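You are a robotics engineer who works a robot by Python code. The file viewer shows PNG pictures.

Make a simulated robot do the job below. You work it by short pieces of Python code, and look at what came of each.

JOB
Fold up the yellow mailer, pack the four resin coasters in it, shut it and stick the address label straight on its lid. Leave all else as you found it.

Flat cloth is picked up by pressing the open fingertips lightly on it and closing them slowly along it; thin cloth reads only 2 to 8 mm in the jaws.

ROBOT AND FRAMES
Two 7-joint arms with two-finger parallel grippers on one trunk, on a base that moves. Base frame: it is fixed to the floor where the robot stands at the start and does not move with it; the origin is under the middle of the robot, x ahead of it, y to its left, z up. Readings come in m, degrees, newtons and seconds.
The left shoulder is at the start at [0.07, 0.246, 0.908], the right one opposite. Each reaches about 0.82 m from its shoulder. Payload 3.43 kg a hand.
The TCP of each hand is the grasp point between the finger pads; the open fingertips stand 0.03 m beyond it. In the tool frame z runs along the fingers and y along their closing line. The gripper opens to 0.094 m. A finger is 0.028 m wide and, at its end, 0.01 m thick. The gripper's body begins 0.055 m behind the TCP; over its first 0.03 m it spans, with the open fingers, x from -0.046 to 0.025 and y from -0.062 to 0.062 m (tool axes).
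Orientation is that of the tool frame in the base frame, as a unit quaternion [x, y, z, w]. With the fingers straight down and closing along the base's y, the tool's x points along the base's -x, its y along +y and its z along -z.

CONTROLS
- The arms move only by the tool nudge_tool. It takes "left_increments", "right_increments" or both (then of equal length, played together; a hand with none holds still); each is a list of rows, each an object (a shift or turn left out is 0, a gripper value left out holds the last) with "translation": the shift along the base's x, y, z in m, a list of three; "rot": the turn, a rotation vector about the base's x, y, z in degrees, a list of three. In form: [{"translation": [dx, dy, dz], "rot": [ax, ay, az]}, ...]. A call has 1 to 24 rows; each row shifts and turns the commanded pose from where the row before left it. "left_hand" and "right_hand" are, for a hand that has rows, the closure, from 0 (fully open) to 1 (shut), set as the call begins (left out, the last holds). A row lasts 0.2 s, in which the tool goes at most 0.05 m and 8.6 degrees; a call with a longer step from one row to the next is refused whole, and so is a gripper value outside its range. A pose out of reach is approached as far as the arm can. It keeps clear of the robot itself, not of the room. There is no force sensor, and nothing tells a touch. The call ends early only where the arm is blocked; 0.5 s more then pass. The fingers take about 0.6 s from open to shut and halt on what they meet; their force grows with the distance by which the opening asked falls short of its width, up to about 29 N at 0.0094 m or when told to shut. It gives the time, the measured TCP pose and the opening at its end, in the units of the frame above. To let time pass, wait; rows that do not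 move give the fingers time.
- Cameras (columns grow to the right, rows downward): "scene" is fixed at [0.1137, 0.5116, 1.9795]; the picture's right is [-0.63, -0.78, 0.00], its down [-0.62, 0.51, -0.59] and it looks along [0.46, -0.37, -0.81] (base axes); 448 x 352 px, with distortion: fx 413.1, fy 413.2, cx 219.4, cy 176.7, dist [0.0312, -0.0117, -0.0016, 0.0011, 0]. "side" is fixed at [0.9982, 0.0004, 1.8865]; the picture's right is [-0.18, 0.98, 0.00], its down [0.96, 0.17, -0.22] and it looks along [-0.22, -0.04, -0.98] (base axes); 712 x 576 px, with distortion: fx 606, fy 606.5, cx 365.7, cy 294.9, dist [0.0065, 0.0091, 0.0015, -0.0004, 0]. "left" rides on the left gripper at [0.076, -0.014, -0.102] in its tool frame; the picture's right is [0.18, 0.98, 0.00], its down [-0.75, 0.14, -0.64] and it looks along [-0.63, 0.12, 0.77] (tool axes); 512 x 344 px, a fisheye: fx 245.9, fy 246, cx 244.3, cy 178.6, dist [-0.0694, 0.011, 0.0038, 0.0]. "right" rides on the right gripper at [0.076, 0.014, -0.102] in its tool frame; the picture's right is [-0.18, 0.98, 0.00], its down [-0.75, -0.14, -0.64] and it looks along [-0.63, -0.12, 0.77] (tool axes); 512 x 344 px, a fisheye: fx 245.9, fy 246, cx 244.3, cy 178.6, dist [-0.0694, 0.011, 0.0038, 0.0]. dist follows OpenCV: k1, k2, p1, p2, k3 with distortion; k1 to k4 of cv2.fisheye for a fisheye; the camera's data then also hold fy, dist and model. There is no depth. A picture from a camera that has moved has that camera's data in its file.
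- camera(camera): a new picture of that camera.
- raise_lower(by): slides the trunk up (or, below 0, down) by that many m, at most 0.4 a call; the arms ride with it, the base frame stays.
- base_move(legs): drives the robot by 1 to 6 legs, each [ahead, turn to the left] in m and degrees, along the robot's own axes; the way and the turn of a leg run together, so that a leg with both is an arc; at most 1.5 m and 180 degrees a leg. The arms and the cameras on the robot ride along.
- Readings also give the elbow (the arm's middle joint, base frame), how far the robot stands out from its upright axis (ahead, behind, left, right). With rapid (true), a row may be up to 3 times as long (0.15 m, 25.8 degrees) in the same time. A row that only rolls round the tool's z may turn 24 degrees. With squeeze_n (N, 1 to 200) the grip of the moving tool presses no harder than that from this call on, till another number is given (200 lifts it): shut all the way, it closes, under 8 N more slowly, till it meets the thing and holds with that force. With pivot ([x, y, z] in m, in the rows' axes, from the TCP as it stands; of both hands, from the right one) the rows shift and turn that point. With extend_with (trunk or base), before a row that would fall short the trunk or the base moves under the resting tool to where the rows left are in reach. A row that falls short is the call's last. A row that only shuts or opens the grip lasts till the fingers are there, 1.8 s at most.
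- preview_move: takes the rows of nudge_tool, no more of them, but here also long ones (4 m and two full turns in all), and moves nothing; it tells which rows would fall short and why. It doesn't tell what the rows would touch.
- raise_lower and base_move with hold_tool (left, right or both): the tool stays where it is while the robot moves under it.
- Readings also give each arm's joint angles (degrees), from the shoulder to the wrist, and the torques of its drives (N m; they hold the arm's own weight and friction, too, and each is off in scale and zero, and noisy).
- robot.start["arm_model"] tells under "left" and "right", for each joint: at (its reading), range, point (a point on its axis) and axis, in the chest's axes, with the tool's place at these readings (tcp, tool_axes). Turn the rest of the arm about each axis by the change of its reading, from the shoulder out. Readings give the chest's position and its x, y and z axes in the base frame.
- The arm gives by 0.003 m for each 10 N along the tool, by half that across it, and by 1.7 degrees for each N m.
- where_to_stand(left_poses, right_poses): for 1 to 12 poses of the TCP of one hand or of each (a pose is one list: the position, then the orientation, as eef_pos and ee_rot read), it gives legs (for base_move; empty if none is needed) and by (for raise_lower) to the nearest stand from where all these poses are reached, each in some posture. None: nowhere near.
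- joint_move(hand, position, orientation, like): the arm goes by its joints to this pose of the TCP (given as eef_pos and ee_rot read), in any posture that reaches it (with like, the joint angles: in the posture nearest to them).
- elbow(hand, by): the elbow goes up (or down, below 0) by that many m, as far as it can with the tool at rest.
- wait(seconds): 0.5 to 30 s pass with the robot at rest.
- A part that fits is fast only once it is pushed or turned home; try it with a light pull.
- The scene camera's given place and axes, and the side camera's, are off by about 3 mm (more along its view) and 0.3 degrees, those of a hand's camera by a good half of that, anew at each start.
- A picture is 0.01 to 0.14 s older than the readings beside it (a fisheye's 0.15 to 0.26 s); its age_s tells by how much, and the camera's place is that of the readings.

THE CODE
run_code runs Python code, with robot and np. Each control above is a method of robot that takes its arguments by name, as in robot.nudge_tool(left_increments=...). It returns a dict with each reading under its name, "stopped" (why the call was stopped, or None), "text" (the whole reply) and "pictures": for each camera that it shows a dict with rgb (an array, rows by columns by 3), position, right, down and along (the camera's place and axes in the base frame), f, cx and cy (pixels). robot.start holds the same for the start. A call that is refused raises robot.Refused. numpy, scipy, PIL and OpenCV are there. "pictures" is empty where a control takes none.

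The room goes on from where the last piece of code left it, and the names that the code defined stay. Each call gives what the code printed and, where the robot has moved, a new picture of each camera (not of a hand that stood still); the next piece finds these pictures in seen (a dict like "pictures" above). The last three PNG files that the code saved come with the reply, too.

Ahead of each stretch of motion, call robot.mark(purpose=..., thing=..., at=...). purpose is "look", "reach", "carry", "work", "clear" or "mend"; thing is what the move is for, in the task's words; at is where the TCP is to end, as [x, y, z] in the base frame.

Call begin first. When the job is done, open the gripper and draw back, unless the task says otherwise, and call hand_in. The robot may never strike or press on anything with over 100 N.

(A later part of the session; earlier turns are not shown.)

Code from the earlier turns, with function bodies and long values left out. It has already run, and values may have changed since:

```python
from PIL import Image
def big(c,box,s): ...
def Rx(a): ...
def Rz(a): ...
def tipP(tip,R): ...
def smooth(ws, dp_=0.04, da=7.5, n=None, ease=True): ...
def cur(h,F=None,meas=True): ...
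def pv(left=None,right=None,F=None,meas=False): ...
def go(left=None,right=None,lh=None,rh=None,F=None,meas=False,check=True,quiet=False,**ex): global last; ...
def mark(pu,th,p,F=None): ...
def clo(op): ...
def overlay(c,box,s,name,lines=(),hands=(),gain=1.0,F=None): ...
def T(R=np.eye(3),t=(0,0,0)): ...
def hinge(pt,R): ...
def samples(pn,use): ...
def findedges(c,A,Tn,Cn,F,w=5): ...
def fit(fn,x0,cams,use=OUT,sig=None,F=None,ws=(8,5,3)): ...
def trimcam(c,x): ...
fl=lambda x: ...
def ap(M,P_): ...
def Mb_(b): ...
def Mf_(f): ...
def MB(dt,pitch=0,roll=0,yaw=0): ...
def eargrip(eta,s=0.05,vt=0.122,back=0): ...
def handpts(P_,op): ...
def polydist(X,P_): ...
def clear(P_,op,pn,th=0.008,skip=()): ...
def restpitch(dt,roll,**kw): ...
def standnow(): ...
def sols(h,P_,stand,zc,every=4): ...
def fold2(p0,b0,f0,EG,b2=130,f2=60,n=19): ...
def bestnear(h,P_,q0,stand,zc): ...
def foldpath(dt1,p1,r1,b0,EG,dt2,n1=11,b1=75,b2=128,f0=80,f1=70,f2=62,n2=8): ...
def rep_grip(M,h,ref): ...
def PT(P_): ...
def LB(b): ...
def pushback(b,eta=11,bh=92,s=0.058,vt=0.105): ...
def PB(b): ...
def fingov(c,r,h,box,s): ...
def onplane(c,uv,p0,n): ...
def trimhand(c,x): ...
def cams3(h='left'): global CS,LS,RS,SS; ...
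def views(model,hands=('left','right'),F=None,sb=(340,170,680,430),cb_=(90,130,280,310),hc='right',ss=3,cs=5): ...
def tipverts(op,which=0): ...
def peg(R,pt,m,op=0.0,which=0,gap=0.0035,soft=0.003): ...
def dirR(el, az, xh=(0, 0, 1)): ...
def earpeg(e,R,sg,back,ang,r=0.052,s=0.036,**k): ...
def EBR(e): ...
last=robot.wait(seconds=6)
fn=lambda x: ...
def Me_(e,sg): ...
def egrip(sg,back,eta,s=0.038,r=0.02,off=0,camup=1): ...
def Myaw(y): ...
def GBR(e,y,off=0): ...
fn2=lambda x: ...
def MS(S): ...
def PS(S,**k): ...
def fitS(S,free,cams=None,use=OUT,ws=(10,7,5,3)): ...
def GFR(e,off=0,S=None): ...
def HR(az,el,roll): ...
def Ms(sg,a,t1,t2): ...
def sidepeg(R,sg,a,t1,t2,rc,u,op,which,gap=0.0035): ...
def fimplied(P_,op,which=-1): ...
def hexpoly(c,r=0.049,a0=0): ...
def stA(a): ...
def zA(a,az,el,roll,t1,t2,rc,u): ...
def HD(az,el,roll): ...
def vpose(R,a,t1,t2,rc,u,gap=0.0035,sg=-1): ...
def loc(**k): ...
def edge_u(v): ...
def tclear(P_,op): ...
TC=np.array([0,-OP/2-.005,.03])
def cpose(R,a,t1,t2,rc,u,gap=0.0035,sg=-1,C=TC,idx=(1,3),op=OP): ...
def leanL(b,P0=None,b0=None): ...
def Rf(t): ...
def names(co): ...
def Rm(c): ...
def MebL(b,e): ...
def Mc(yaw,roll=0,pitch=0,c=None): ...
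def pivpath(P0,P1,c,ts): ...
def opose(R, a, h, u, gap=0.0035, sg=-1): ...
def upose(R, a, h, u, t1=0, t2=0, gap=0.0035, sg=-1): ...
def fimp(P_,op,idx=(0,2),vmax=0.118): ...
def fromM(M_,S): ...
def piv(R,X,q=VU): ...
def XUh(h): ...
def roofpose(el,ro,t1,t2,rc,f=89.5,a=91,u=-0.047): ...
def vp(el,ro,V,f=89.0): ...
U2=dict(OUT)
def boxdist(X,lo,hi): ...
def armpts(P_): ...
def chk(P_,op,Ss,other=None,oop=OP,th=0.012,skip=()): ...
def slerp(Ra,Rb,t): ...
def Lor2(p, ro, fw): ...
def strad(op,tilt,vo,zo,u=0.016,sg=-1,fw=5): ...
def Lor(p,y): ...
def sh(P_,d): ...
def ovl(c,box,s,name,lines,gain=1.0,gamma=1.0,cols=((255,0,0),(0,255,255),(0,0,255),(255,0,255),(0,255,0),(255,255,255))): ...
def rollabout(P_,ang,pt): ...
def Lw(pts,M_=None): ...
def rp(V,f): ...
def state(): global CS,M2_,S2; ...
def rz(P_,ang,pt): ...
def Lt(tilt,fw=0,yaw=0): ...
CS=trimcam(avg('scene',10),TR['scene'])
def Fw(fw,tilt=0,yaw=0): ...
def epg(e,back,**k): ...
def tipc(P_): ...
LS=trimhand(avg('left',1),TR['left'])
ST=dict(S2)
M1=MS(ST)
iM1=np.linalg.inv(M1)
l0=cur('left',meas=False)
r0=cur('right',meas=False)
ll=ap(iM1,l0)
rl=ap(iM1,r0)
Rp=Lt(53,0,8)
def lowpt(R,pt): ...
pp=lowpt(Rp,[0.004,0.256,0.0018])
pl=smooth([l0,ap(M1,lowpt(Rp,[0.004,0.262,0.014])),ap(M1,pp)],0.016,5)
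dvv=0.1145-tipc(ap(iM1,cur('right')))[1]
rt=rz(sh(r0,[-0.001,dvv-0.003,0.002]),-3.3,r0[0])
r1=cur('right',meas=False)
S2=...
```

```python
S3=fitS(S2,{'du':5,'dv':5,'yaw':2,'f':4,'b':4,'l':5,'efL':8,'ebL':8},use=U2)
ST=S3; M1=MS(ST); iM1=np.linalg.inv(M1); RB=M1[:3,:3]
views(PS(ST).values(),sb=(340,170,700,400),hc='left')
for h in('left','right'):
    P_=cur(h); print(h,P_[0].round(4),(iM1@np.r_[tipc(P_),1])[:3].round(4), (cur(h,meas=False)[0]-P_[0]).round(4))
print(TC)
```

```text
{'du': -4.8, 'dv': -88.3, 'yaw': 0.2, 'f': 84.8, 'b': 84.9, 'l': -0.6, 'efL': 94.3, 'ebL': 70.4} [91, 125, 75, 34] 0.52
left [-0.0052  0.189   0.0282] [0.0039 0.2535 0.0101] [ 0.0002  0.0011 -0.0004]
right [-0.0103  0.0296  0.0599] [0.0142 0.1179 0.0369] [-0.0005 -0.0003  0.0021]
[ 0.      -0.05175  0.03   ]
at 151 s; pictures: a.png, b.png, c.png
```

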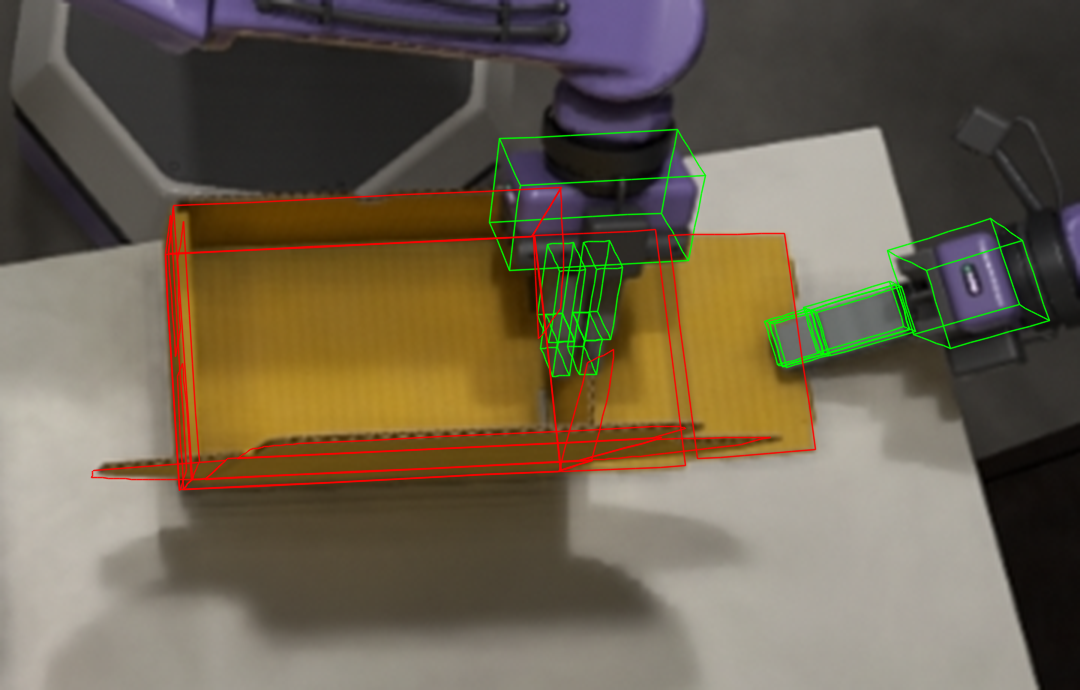

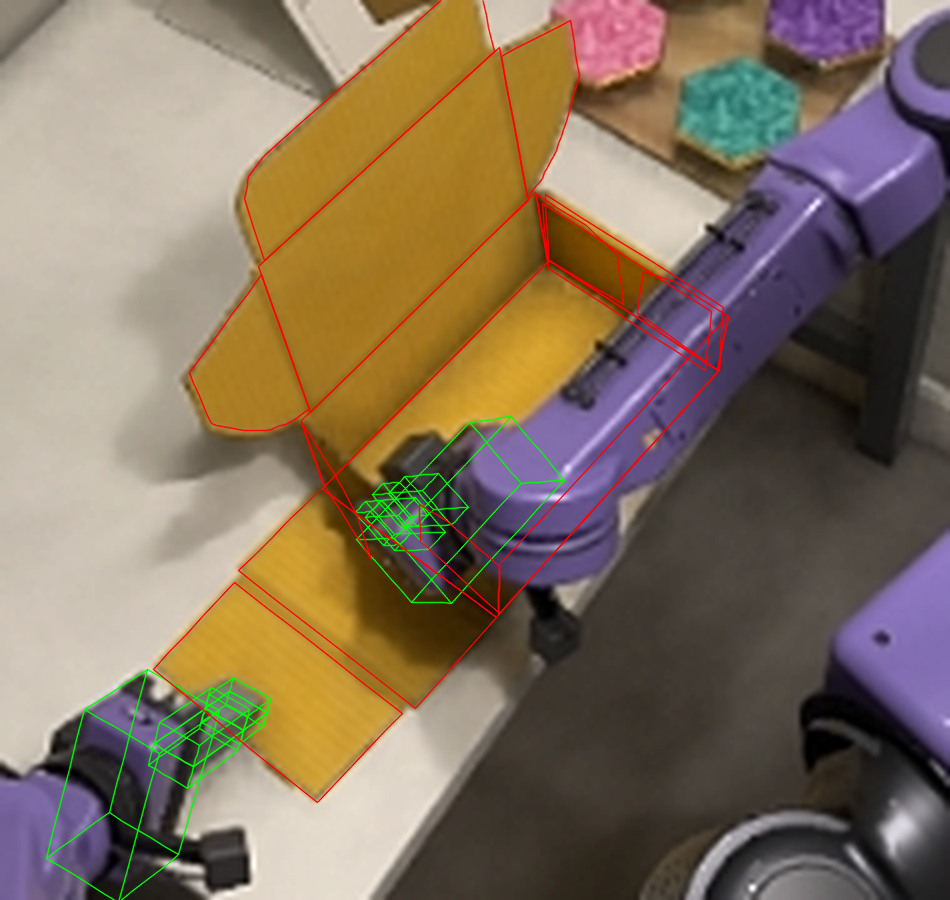

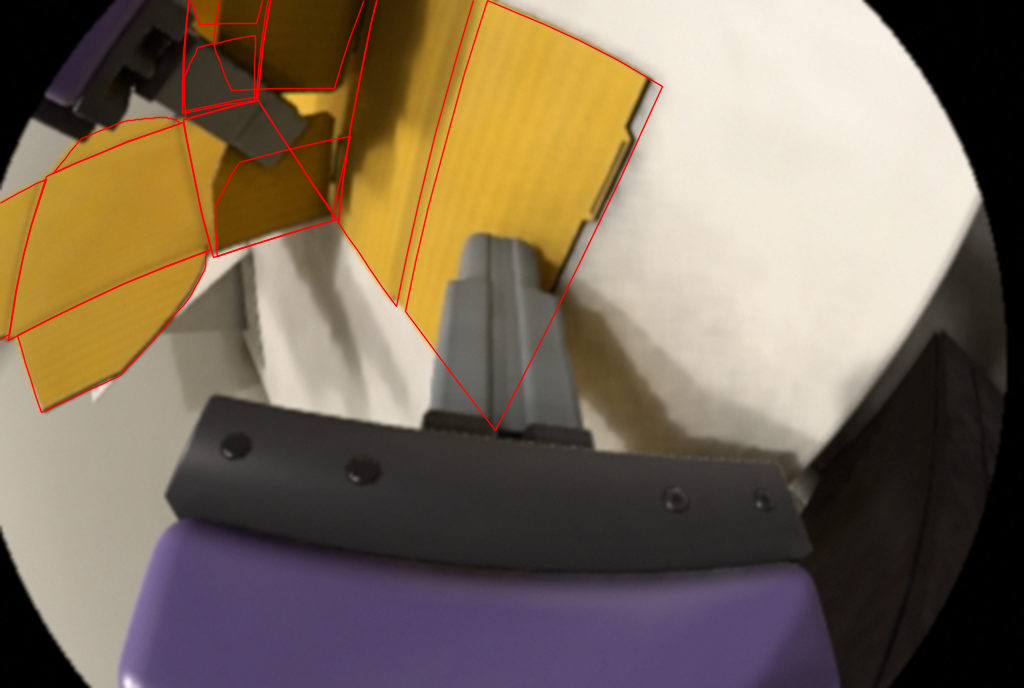

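```python
ST=dict(ST,efL=90,ebL=90,dv=-88.3); M1=MS(ST); iM1=np.linalg.inv(M1); RB=M1[:3,:3]
L0=cur('left',meas=False); R0_=cur('right',meas=False)
def Srl(rho,**k):
    return dict(fromM(M1@hinge([0,-.116,0],Rx(rho)),ST),**k)
def fpt(rho,a,h,u=0.004,off=0.0):   # point on the outer face of the left flap, in B
    Mx=M1@hinge([0,-.116,0],Rx(rho))@Ms(1,a,0,0)[0]
    return (Mx@np.array([u,.116+h,-off,1]))[:3]
RL=Lt(58,0,7)
La=(L0[0]+[0,0.004,0.006],L0[1])
Lb=ap(M1,lowpt(RL,[0.002,0.298,0.006]))
print('Lb tip',(iM1@np.r_[tipc(Lb),1])[:3].round(4),chk(Lb,0,[ST,Srl(5.5)]),tclear(Lb,0))
for d in(0.02,0.025,0.03):
    Lc=ap(M1,lowpt(RL,[0.004,0.272-d*0.848+0.0106,0.004]))
    print(d,(iM1@np.r_[tipc(Lc),1])[:3].round(4),chk(Lc,0,[Srl(5.5)],th=0.015),tclear(Lc,0))
Rup=rollabout(R0_,5.5,[0,-.116,0]); print(Rup[0]-R0_[0])
for a in(45,50,55): print(a,chk(R0_,0.006,[dict(ST,aL=a)],skip=('efL','ebL'),th=0.01),chk(R0_,0.018,[dict(ST,aL=a)],skip=('efL','ebL'),th=0.01))
print(pv(left=smooth([L0,La,Lb]),right=smooth([R0_,Rup])))
```

```text
Lb tip [0.0026 0.2928 0.0145] ['tip+/table 6', 'cab 23'] ('tip+', np.float64(6.0))
0.02 [0.0046 0.2604 0.0125] ['fin+/siL 15', 'fin+/table 12', 'fin-/siL -0', 'tip+/siL 15', 'tip+/table 4', 'tip-/siL 5', 'tip-/table 12', 'cab 27'] ('tip+', np.float64(4.0))
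0.025 [0.0046 0.2562 0.0125] ['fin+/siL 12', 'fin+/table 12', 'fin-/siL -1', 'tip+/siL 13', 'tip+/table 4', 'tip-/siL 4', 'tip-/table 12', 'cab 28'] ('tip+', np.float64(4.0))
0.03 [0.0046 0.2519 0.0125] ['fin+/siL 10', 'fin+/table 12', 'fin-/siL -1', 'tip+/siL 12', 'tip+/table 4', 'tip-/siL 3', 'tip-/table 12', 'cab 29'] ('tip+', np.float64(4.0))
[ 0.00001863 -0.00701527  0.02208753]
45 ['tip+/soL 8'] ['tip+/soL 4']
50 ['tip+/soL 6'] ['fin+/soL 9', 'tip+/soL 1']
55 ['body/siL 6', 'fin+/soL 9', 'tip+/soL 3'] ['body/siL 6', 'fin+/soL 4', 'tip+/soL -1']
every row is in reach
at 151 s; pictures: scene, side
```

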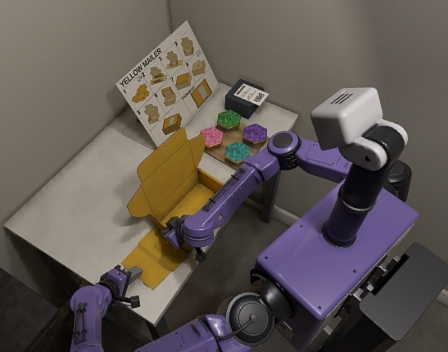

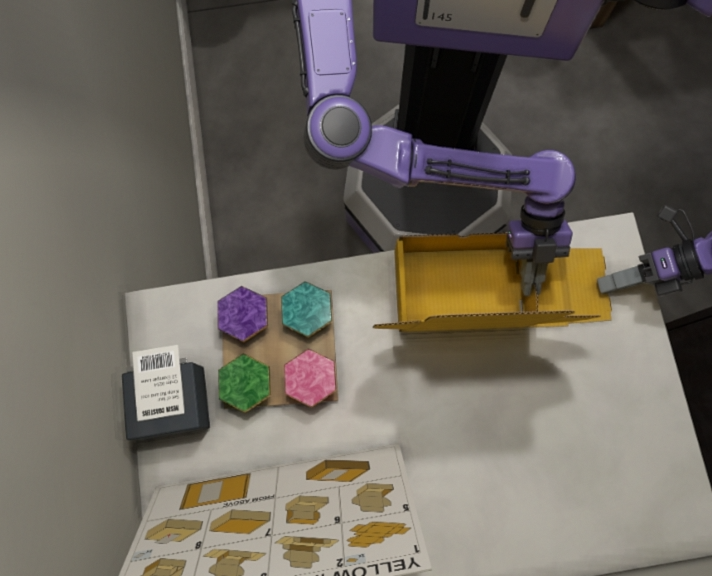

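```python
RHO=6.5
Lb=ap(M1,lowpt(RL,[0.002,0.296,0.006]))
lp=smooth([L0,La,Lb],dp_=0.018,n=4)
rp=[R0_]*3+[rollabout(R0_,x,[0,-.116,0]) for x in(1.2,3.2,5.3,RHO)]
mark('work','left side flap of the mailer',Lb[0])
go(left=lp,right=rp)
cams3()
views(PS(Srl(RHO)).values(),sb=(340,170,700,400),hc='left')
```

```text
t 153.2 stopped None
left box [-0.0062  0.2273  0.0317] z [ 0.11 -0.84 -0.53] x [-0.99 -0.12 -0.  ] open 0.0 [107.2, 80.4, 32.7, 94.0, 5.1, -57.7, -12.9]
right box [-0.0098  0.0232  0.0869] z [ 0.64  0.09 -0.76] x [-0.77  0.07 -0.64] open 0.006 [76.0, 1.1, 82.1, 94.2, 7.4, 91.7, -112.0]
base [0.227, 0.0561, 3.6] chest z 1.1537
 err left [-0.  -0.7  1.3] [-0.1 -0.2 -0. ]
 err right [ 1.   2.4 -1.1] [ 0.  -0.   0.5]
at 153 s; pictures: scene, right, left, side, a.png, b.png, c.png
```

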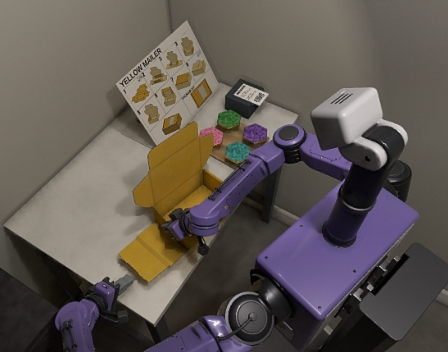

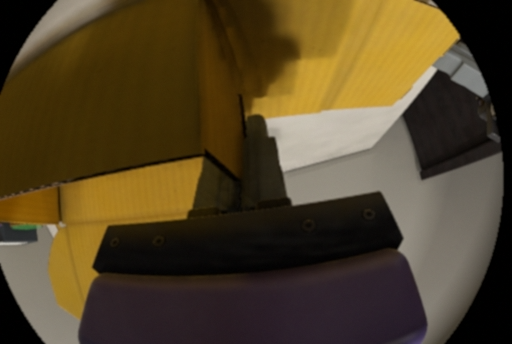

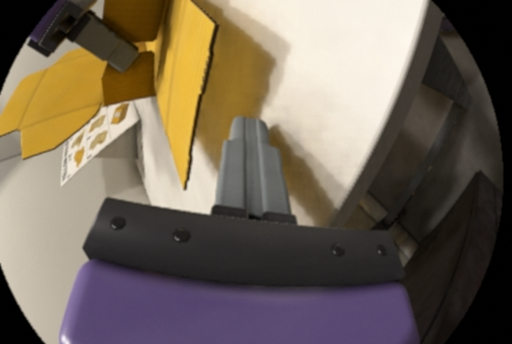

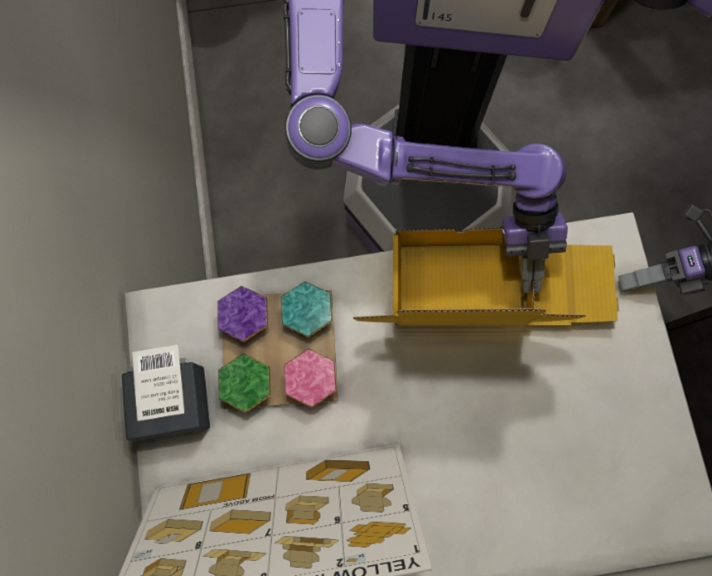

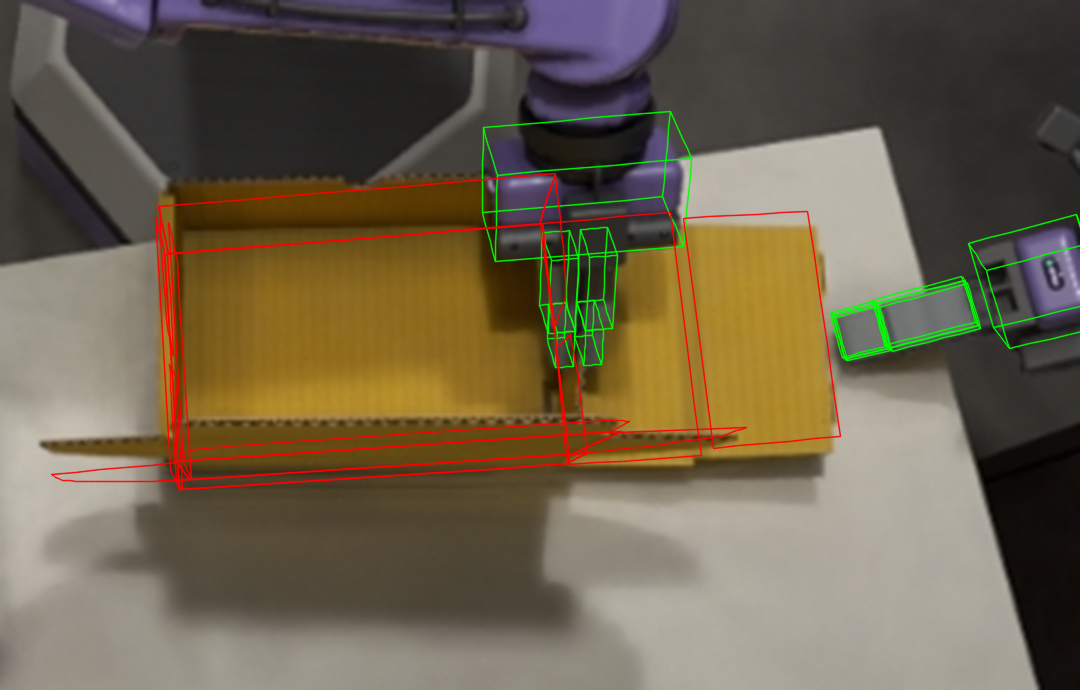

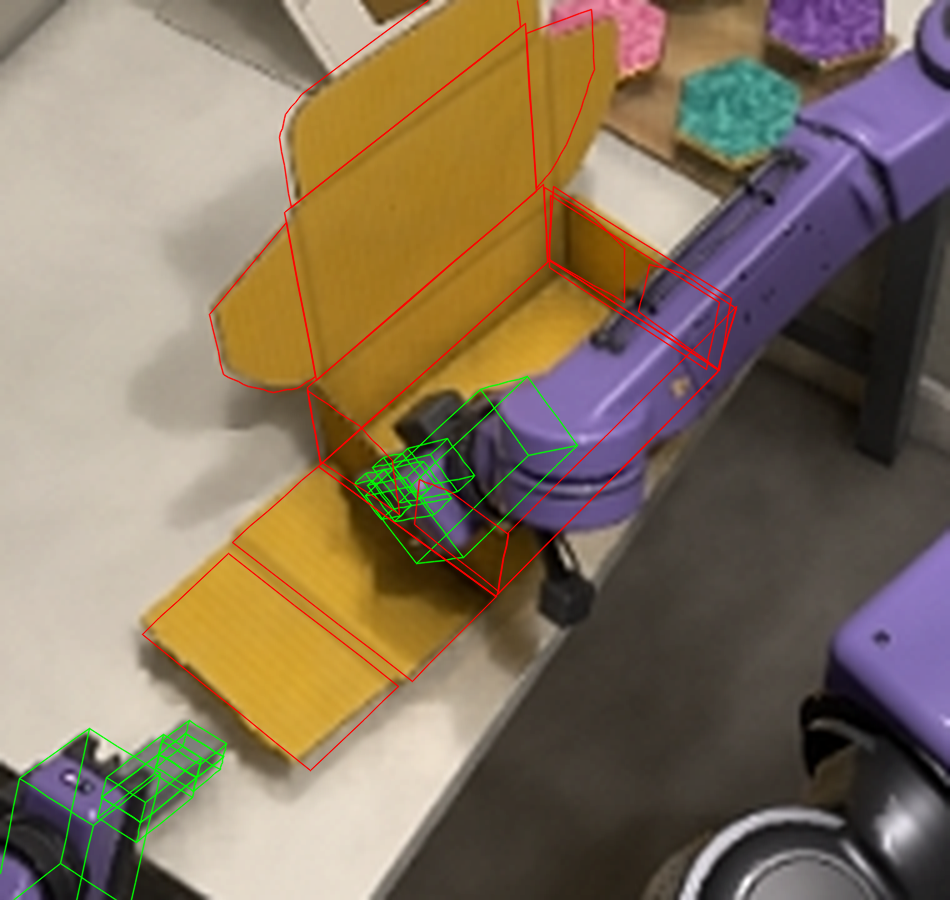

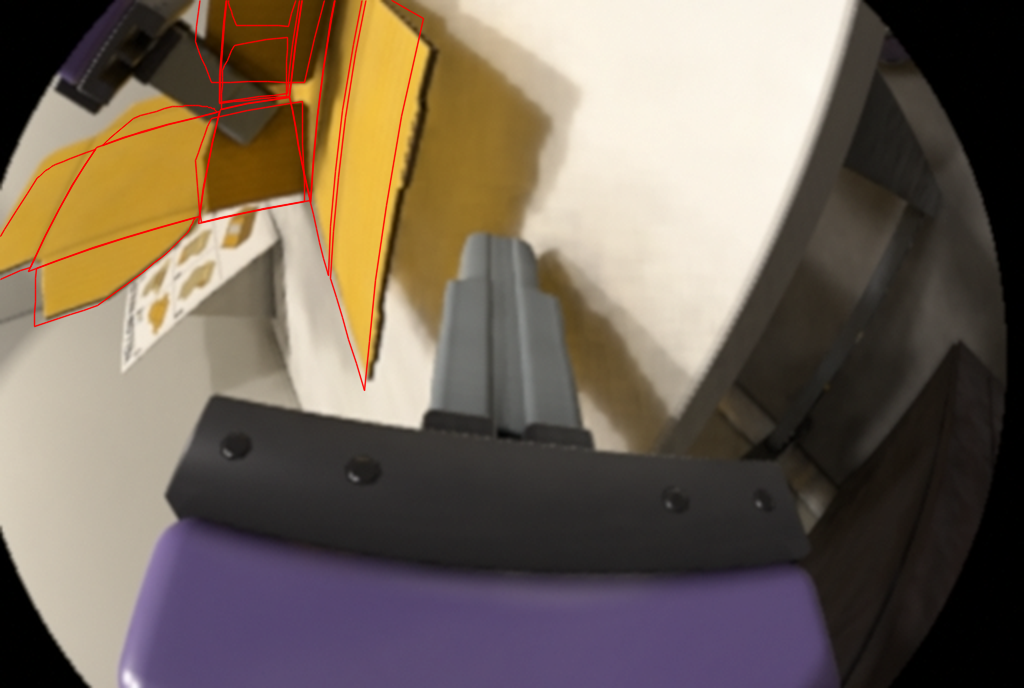

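```python
Sa=dict(Srl(RHO),yaw=-2.8,du=-10.5)
Sa=fitS(Sa,{'du':6,'dv':6,'dz':3,'yaw':3,'roll':2,'pitch':1,'f':4,'b':4,'l':5,'aL':3},use=U2,ws=(14,10,7,5,3))
views(PS(Sa).values(),sb=(340,170,700,400),hc='left')
Q=PS(Sa); print(Q['bot'].round(4)); print(Q['siL'].round(4))
```

```text
{'du': -9.0, 'dv': -84.5, 'dz': 12.2, 'yaw': -3.1, 'roll': 6.5, 'pitch': 1.0, 'f': 83.0, 'b': 88.1, 'l': -3.5, 'aL': -0.4} [93, 136, 89, 53] 0.43
[[-0.0897 -0.1995  0.0006]
 [ 0.0591 -0.2073 -0.002 ]
 [ 0.0715  0.0229  0.0243]
 [-0.0773  0.0306  0.0269]
 [-0.0897 -0.1995  0.0006]]
[[-0.0693  0.1133  0.0357]
 [-0.0635  0.1852  0.0433]
 [ 0.0743  0.1781  0.041 ]
 [ 0.0725  0.106   0.0332]
 [-0.0693  0.1133  0.0357]]
at 153 s; pictures: a.png, b.png, c.png
```

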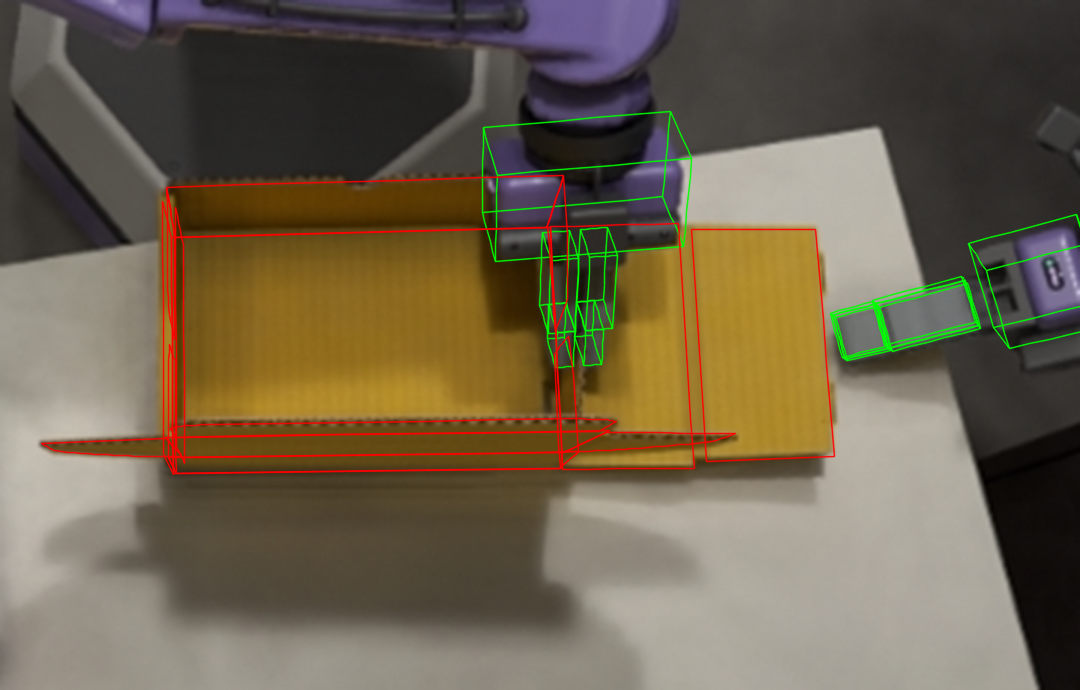

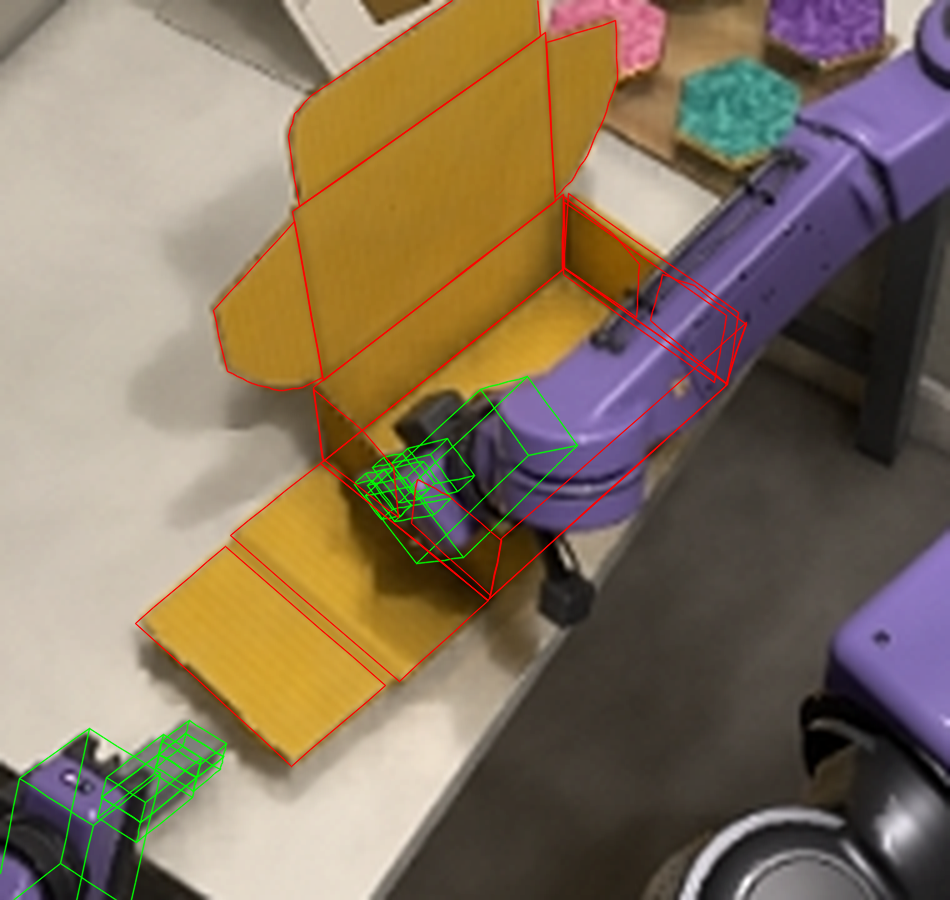

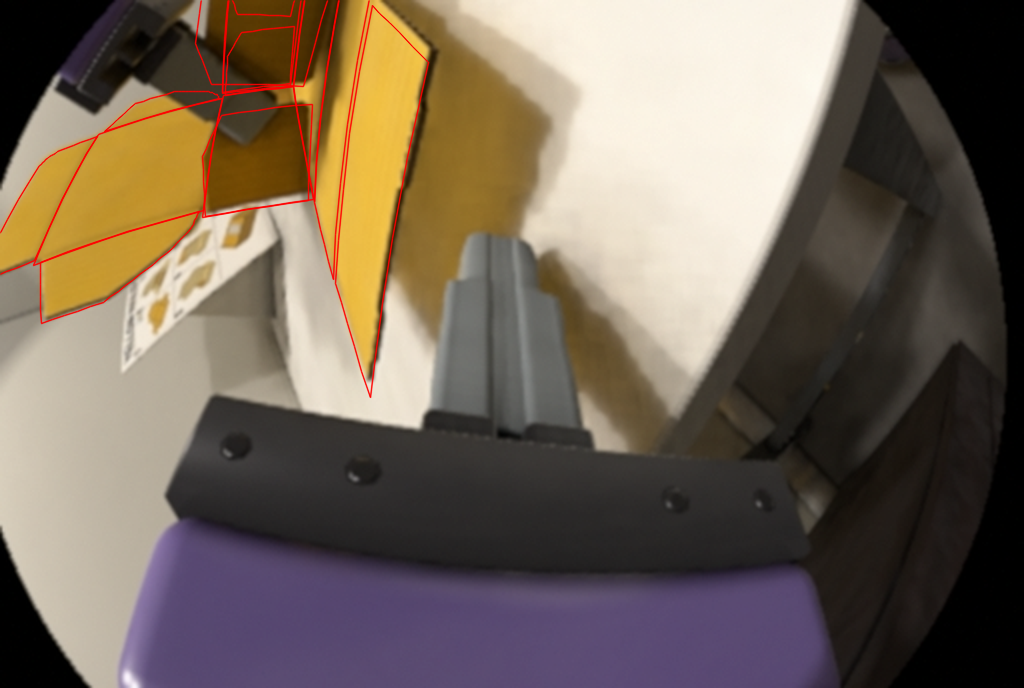

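```python
rp=[rollabout(R0_,x,[0,-.116,0]) for x in(RHO,RHO,RHO,RHO,5.8,4.5,3.0,1.6,0.6,0,0,0,0)]
rhos=[RHO,5.8,4.5,3.0,1.6,0.6,0,0,0,0]
Mflat=T(Rz(-3.1),[0,0,0]); Mflat[:3,3]=np.array([-0.0153,-0.2034,0])-Rz(-3.1)@np.array([0,-.116,0])
ST=fromM(Mflat,dict(Sa,aL=0)); M1=MS(ST); iM1=np.linalg.inv(M1); RB=M1[:3,:3]
def lpose(rho,a,yaw,tilt=58,u=0.0):
    R_=Lt(tilt,0,yaw); aa=a+rho
    if aa<(90-tilt)+10.5: return fpt(rho,a,0.155,u)-R_@np.array([0,-.015,.003]),R_
    return fpt(rho,a,0.1275,u)-R_@np.array([0,-.010,.03]),R_
als=[0,5,12,19,26,33,40,46,51,54]
yw=[7,7,6,5,3,1,-1,-2,-3,-3]
arc=[lpose(r_,a_,y_) for r_,a_,y_ in zip(rhos,als,yw)]
print('first',arc[0][0].round(4),tclear(arc[0],0),'now',cur('left')[0].round(4))
Lin=(arc[0][0]+[0,0,max(0,0.0035-tclear(arc[0],0)[1]/1000)],arc[0][1])
Lc=cur('left',meas=False)
lp=[(Lc[0]+(Lin[0]-Lc[0])*t,Lc[1]) for t in(0.2,0.5,0.8,1.0)]+arc[1:]
for P_,Rp_,r_,a_ in zip(lp,rp,[RHO]*3+rhos,[0]*3+als):
    S_=Srl(r_,aL=a_); print(a_,P_[0].round(3),chk(P_,0,[S_],other=Rp_,oop=0.006,th=0.004),chk(Rp_,0.006,[S_],skip=('efL','ebL'),th=0.01))
print(pv(left=lp,right=rp))
```

```text
first [0.0042 0.191  0.0327] ('tip+', np.float64(8.3)) now [-0.0062  0.2273  0.0317]
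0 [-0.004  0.221  0.031] ['cab 23'] []
0 [-0.001  0.209  0.032] ['cab 21'] []
0 [0.002 0.198 0.032] ['fin-/siL 3', 'cab 21'] []
0 [0.004 0.191 0.033] ['fin-/siL -1', 'cab 20'] []
5 [0.004 0.19  0.041] ['fin-/siL -1', 'cab 22'] []
12 [0.004 0.187 0.051] ['fin-/siL -1', 'cab 26'] []
19 [0.004 0.182 0.059] ['fin-/siL -1'] []
26 [0.004 0.176 0.067] ['fin-/siL -1'] []
33 [0.004 0.168 0.077] ['fin-/siL -1', 'tip-/siL 4'] []
40 [0.004 0.158 0.089] ['fin-/siL -1', 'tip-/siL 1'] []
46 [0.003 0.148 0.1  ] ['fin-/siL 1', 'tip-/siL -0'] ['tip+/soL 8']
51 [0.003 0.14  0.107] ['fin-/siL 3', 'tip-/siL -0'] ['tip+/soL 6']
54 [0.003 0.135 0.111] ['fin-/siL 4', 'tip-/siL -0'] ['tip+/soL 4']
every row is in reach
at 153 s; pictures: scene, side
```

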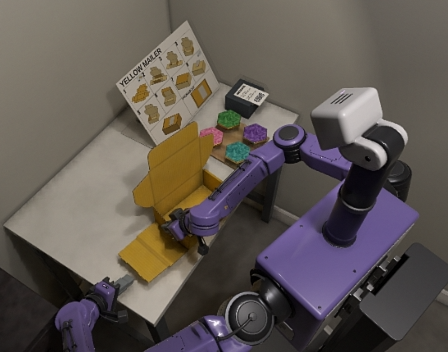

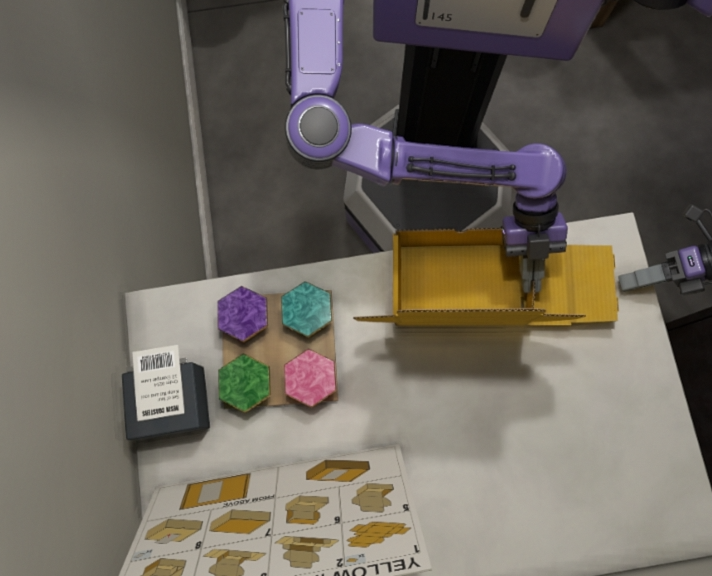

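```python
Lin=(arc[0][0]+[0,0,-0.003],arc[0][1])
lp=[(Lc[0]+(Lin[0]-Lc[0])*t+np.array([0,0,dz]),Lc[1]) for t,dz in((0.2,0),(0.5,-0.0005),(0.8,0),(1.0,0))]+arc[1:-1]+[lpose(0,53,-3)]
mark('work','left side flap of the mailer',lp[-1][0])
go(left=lp,right=rp)
cams3()
Sb=fitS(dict(ST,aL=53),{'du':6,'dv':6,'dz':2,'yaw':3,'roll':1,'f':4,'b':4,'l':5,'aL':5,'s1L':5},use=U2,ws=(14,10,7,5,3))
views(PS(Sb).values(),sb=(340,170,700,400),hc='left')
```

```text
t 156.1 stopped None
left box [0.0016 0.136  0.1103] z [-0.05 -0.84 -0.53] x [-1.    0.06  0.  ] open 0.0 [119.1, 72.2, 32.5, 102.5, -0.1, -57.9, 0.9]
right box [-0.009   0.0316  0.0618] z [ 0.64  0.01 -0.77] x [-0.77 -0.   -0.64] open 0.006 [75.6, -4.6, 78.7, 87.4, 6.7, 94.3, -114.8]
base [0.227, 0.0561, 3.6] chest z 1.1506
 err left [-1.4 -0.7  0.5] [ 0.3  0.1 -0.3]
 err right [ 1.8  2.3 -0.2] [0.3 0.1 0.4]
{'du': -10.2, 'dv': -82.9, 'dz': -2.0, 'yaw': -3.7, 'roll': 0.5, 'f': 84.6, 'b': 84.4, 'l': 0.5, 'aL': 45.5, 's1L': 15.7} [86, 108, 75, 40] 0.31
at 156 s; pictures: scene, right, left, side, a.png, b.png, c.png
```

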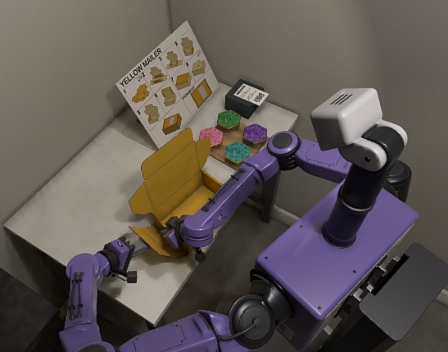

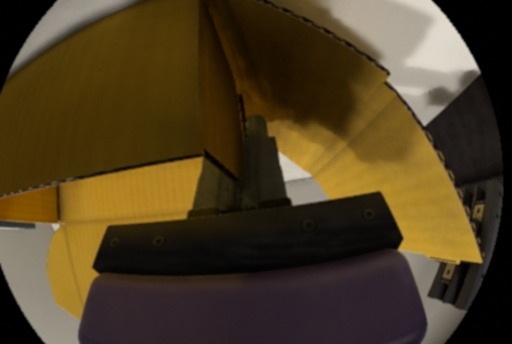

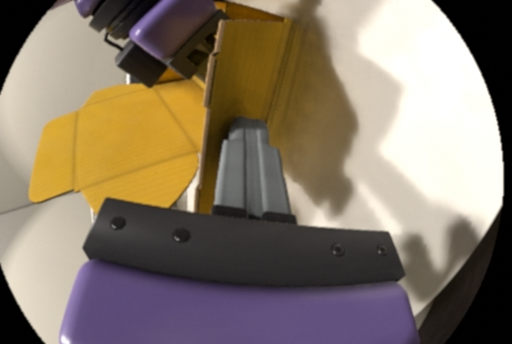

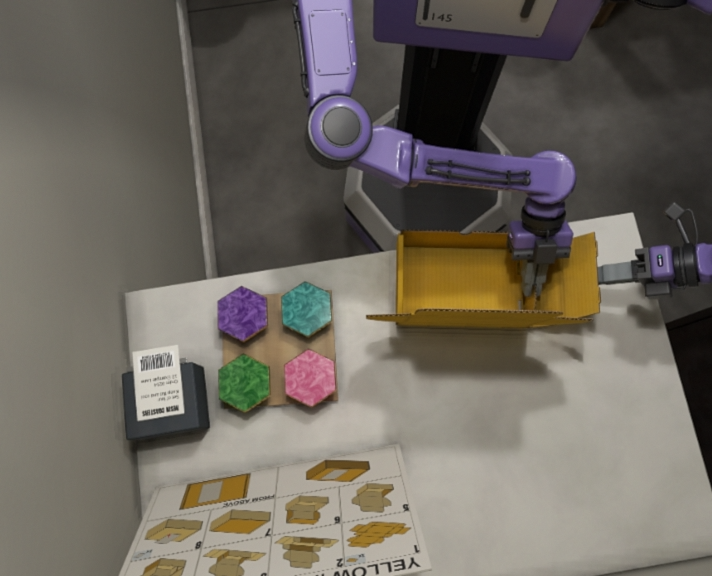

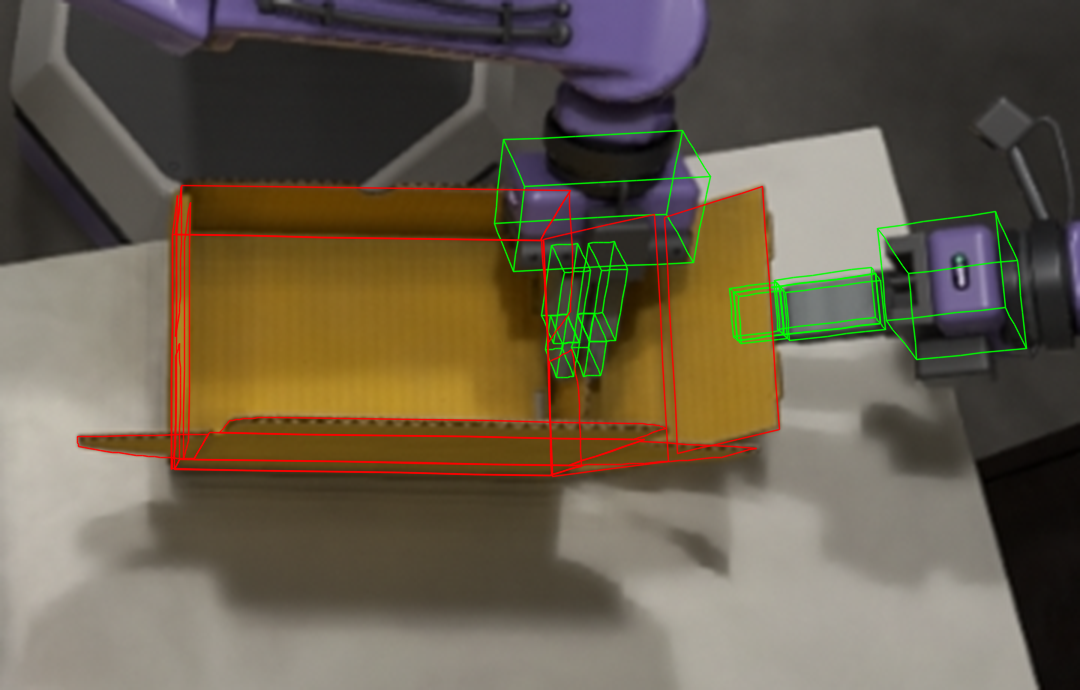

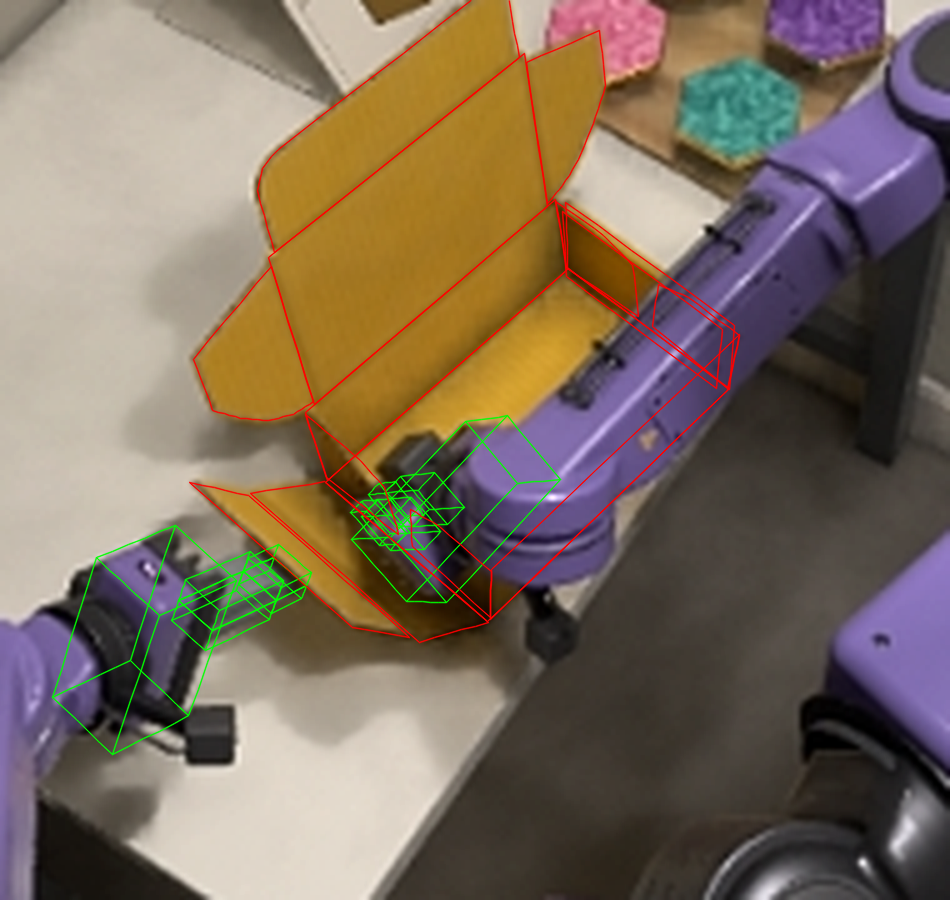

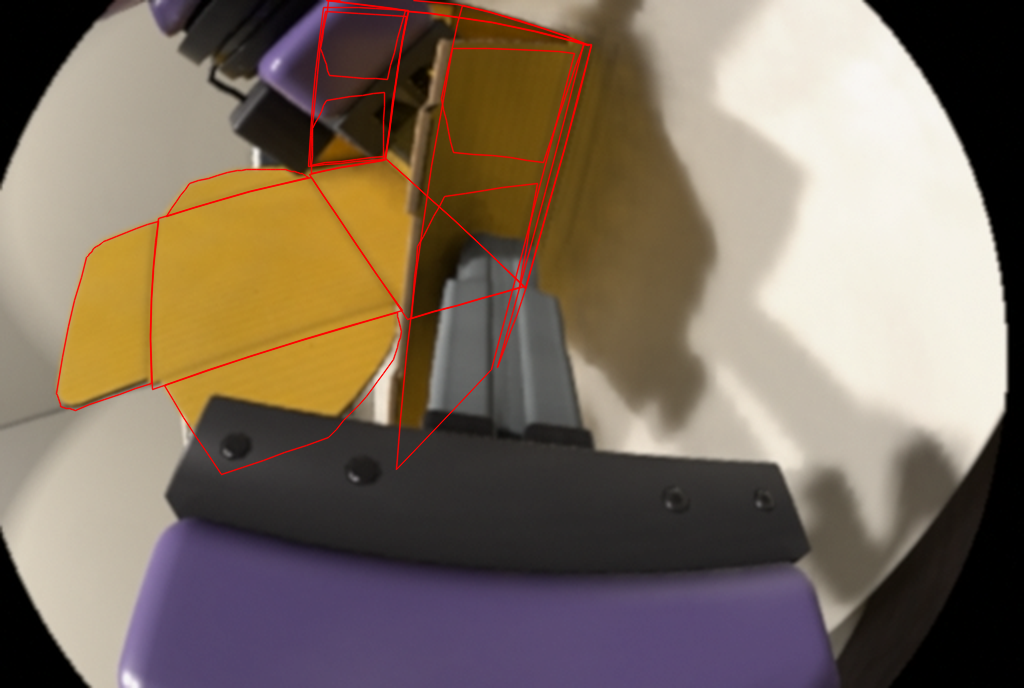

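```python
Sb=fitS(dict(Sb,dz=0,roll=0),{'du':6,'dv':6,'yaw':3,'f':4,'b':4,'l':5,'aL':5,'s1L':5,'s2L':5},use=U2,ws=(7,5,3))
ST=Sb; M1=MS(ST); iM1=np.linalg.inv(M1); RB=M1[:3,:3]
Rc=cur('right',meas=False); Lm=cur('left')
print('R now',chk(cur('right'),0.006,[ST],skip=('efL','ebL'),th=0.02), (iM1@np.r_[tipc(cur('right')),1])[:3].round(4))
print('L now',chk(Lm,0,[ST],th=0.01))
ax=-Rc[1][:,2]
w1=(Rc[0]+np.array([0,-0.002,0]),Rc[1])
w2=(w1[0]+0.05*ax,Rc[1]); w3=(w1[0]+0.095*ax+np.array([0.01,-0.006,0.004]),Rc[1])
w4=ap(M1,tipP([-0.012,0.05,0.118],Fw(28)))
w5=ap(M1,tipP([0.0,-0.025,0.06],Fw(14)))
w6=ap(M1,lowpt(Fw(10),[-0.008,-0.035,0.012]))
rp=[w1,w1]+smooth([w1,w2,w3,w4,w5,w6],dp_=0.04)
Sfree=fromM(M1@T(t=[0,-0.017,0])@hinge([0,-.116,0],Rx(4.5)),dict(ST,aL=32))
for P_ in rp: print((iM1@np.r_[tipc(P_),1])[:3].round(3),chk(P_,0.018,[ST],other=Lm,oop=0,th=0.01),chk(P_,0.018,[Sfree],th=0.006))
print(pv(right=rp))
```

```text
{'du': -10.7, 'dv': -83.9, 'yaw': -3.8, 'f': 86.0, 'b': 84.7, 'l': -0.5, 'aL': 44.8, 's1L': 16.0, 's2L': 1.2} [94, 111, 75, 36] 0.44
R now ['body/siL 18', 'fin+/soL 16', 'tip+/soL 6', 'tip-/soL 17'] [0.013  0.1219 0.0388]
L now ['fin-/siL 4', 'tip+/siL 6', 'tip-/siL -1']
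[0.012 0.117 0.039] ['fin+/efL 7', 'fin-/ebL 5', 'fin-/efL 6', 'tip+/efL 9', 'tip+/soL 5', 'tip-/ebL 4', 'tip-/efL 6'] ['body/efL 0', 'fin+/soL -1', 'fin-/ebL -1', 'fin-/efL -1', 'tip+/soL -1', 'tip-/ebL 1', 'tip-/efL 1', 'tip-/soL 1']
[0.012 0.117 0.039] ['fin+/efL 7', 'fin-/ebL 5', 'fin-/efL 6', 'tip+/efL 9', 'tip+/soL 5', 'tip-/ebL 4', 'tip-/efL 6'] ['body/efL 0', 'fin+/soL -1', 'fin-/ebL -1', 'fin-/efL -1', 'tip+/soL -1', 'tip-/ebL 1', 'tip-/efL 1', 'tip-/soL 1']
[-0.006  0.116  0.058] ['fin+/efL 7', 'fin-/efL 7', 'tip+/efL 8', 'tip-/ebL 8', 'tip-/efL 6'] ['fin-/efL -1', 'tip+/soL 1', 'tip-/ebL 5', 'tip-/efL 1']
[-0.027  0.114  0.089] ['tip+/efL 8', 'tip-/efL 10'] ['fin-/efL 4', 'tip-/efL 1']
[-0.036  0.101  0.118] [] []
[-0.02   0.071  0.119] [] []
[-0.009  0.037  0.115] [] []
[-0.004  0.005  0.096] [] []
[-0.001 -0.02   0.069] [] []
[ 0.001 -0.033  0.033] [] []
[ 0.001 -0.035  0.014] ['tip+/bot 9', 'tip-/bot 9'] ['tip+/bot -0', 'tip-/bot 2']
every row is in reach
at 156 s; pictures: scene, side
```

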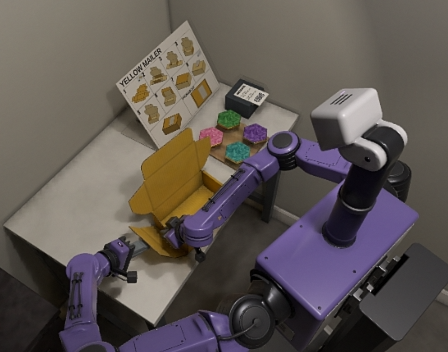

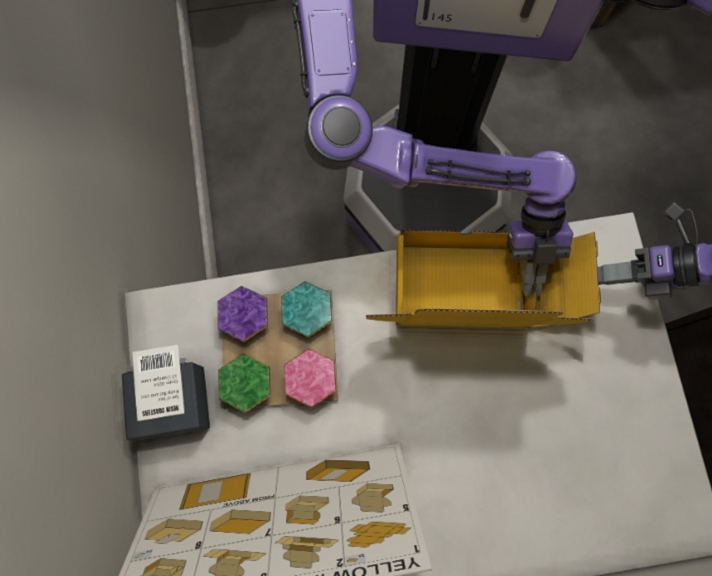

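```python
w7=ap(M1,lowpt(Fw(10),[-0.008,-0.035,0.005])); w8=ap(M1,lowpt(Fw(10),[-0.008,-0.035,0.001]))
rp2=rp+[w7,w8]
mark('reach','floor of the mailer, to hold it',w8[0])
go(right=rp2,rh=clo(0.018),squeeze_n=200)
print(last['right_joint torques'])
cams3()
Sc=fitS(dict(ST),{'du':6,'dv':8,'dz':2,'yaw':3,'roll':1,'f':4,'b':4,'l':5,'aL':8,'s1L':5},use=U2,ws=(14,10,7,5,3))
views(PS(Sc).values(),sb=(340,170,700,400),hc='right')
```

```text
t 159.0 stopped None
left box [0.0033 0.1361 0.1109] z [-0.05 -0.85 -0.53] x [-1.    0.05 -0.  ] open 0.0 [117.1, 72.8, 34.7, 102.3, -1.1, -58.1, 1.4]
right box [-0.0152 -0.1229  0.0353] z [ 0.17 -0.01 -0.99] x [-0.98  0.06 -0.17] open 0.0178 [72.2, 19.1, 88.7, 92.7, 34.4, 96.1, -138.7]
base [0.2269, 0.0561, 3.6] chest z 1.1543
 err right [2.1 0.7 2.3] [0.2 0.1 0.4]
[11.68, -0.72, 4.53, 0.53, -0.38, -0.45, 0.1]
{'du': -23.4, 'dv': -109.3, 'dz': 0.8, 'yaw': -2.8, 'roll': -0.4, 'f': 86.8, 'b': 81.3, 'l': -2.2, 'aL': 33.6, 's1L': 23.3} [38, 39, 11, 7] 0.46
at 159 s; pictures: scene, right, side, a.png, b.png, c.png
```

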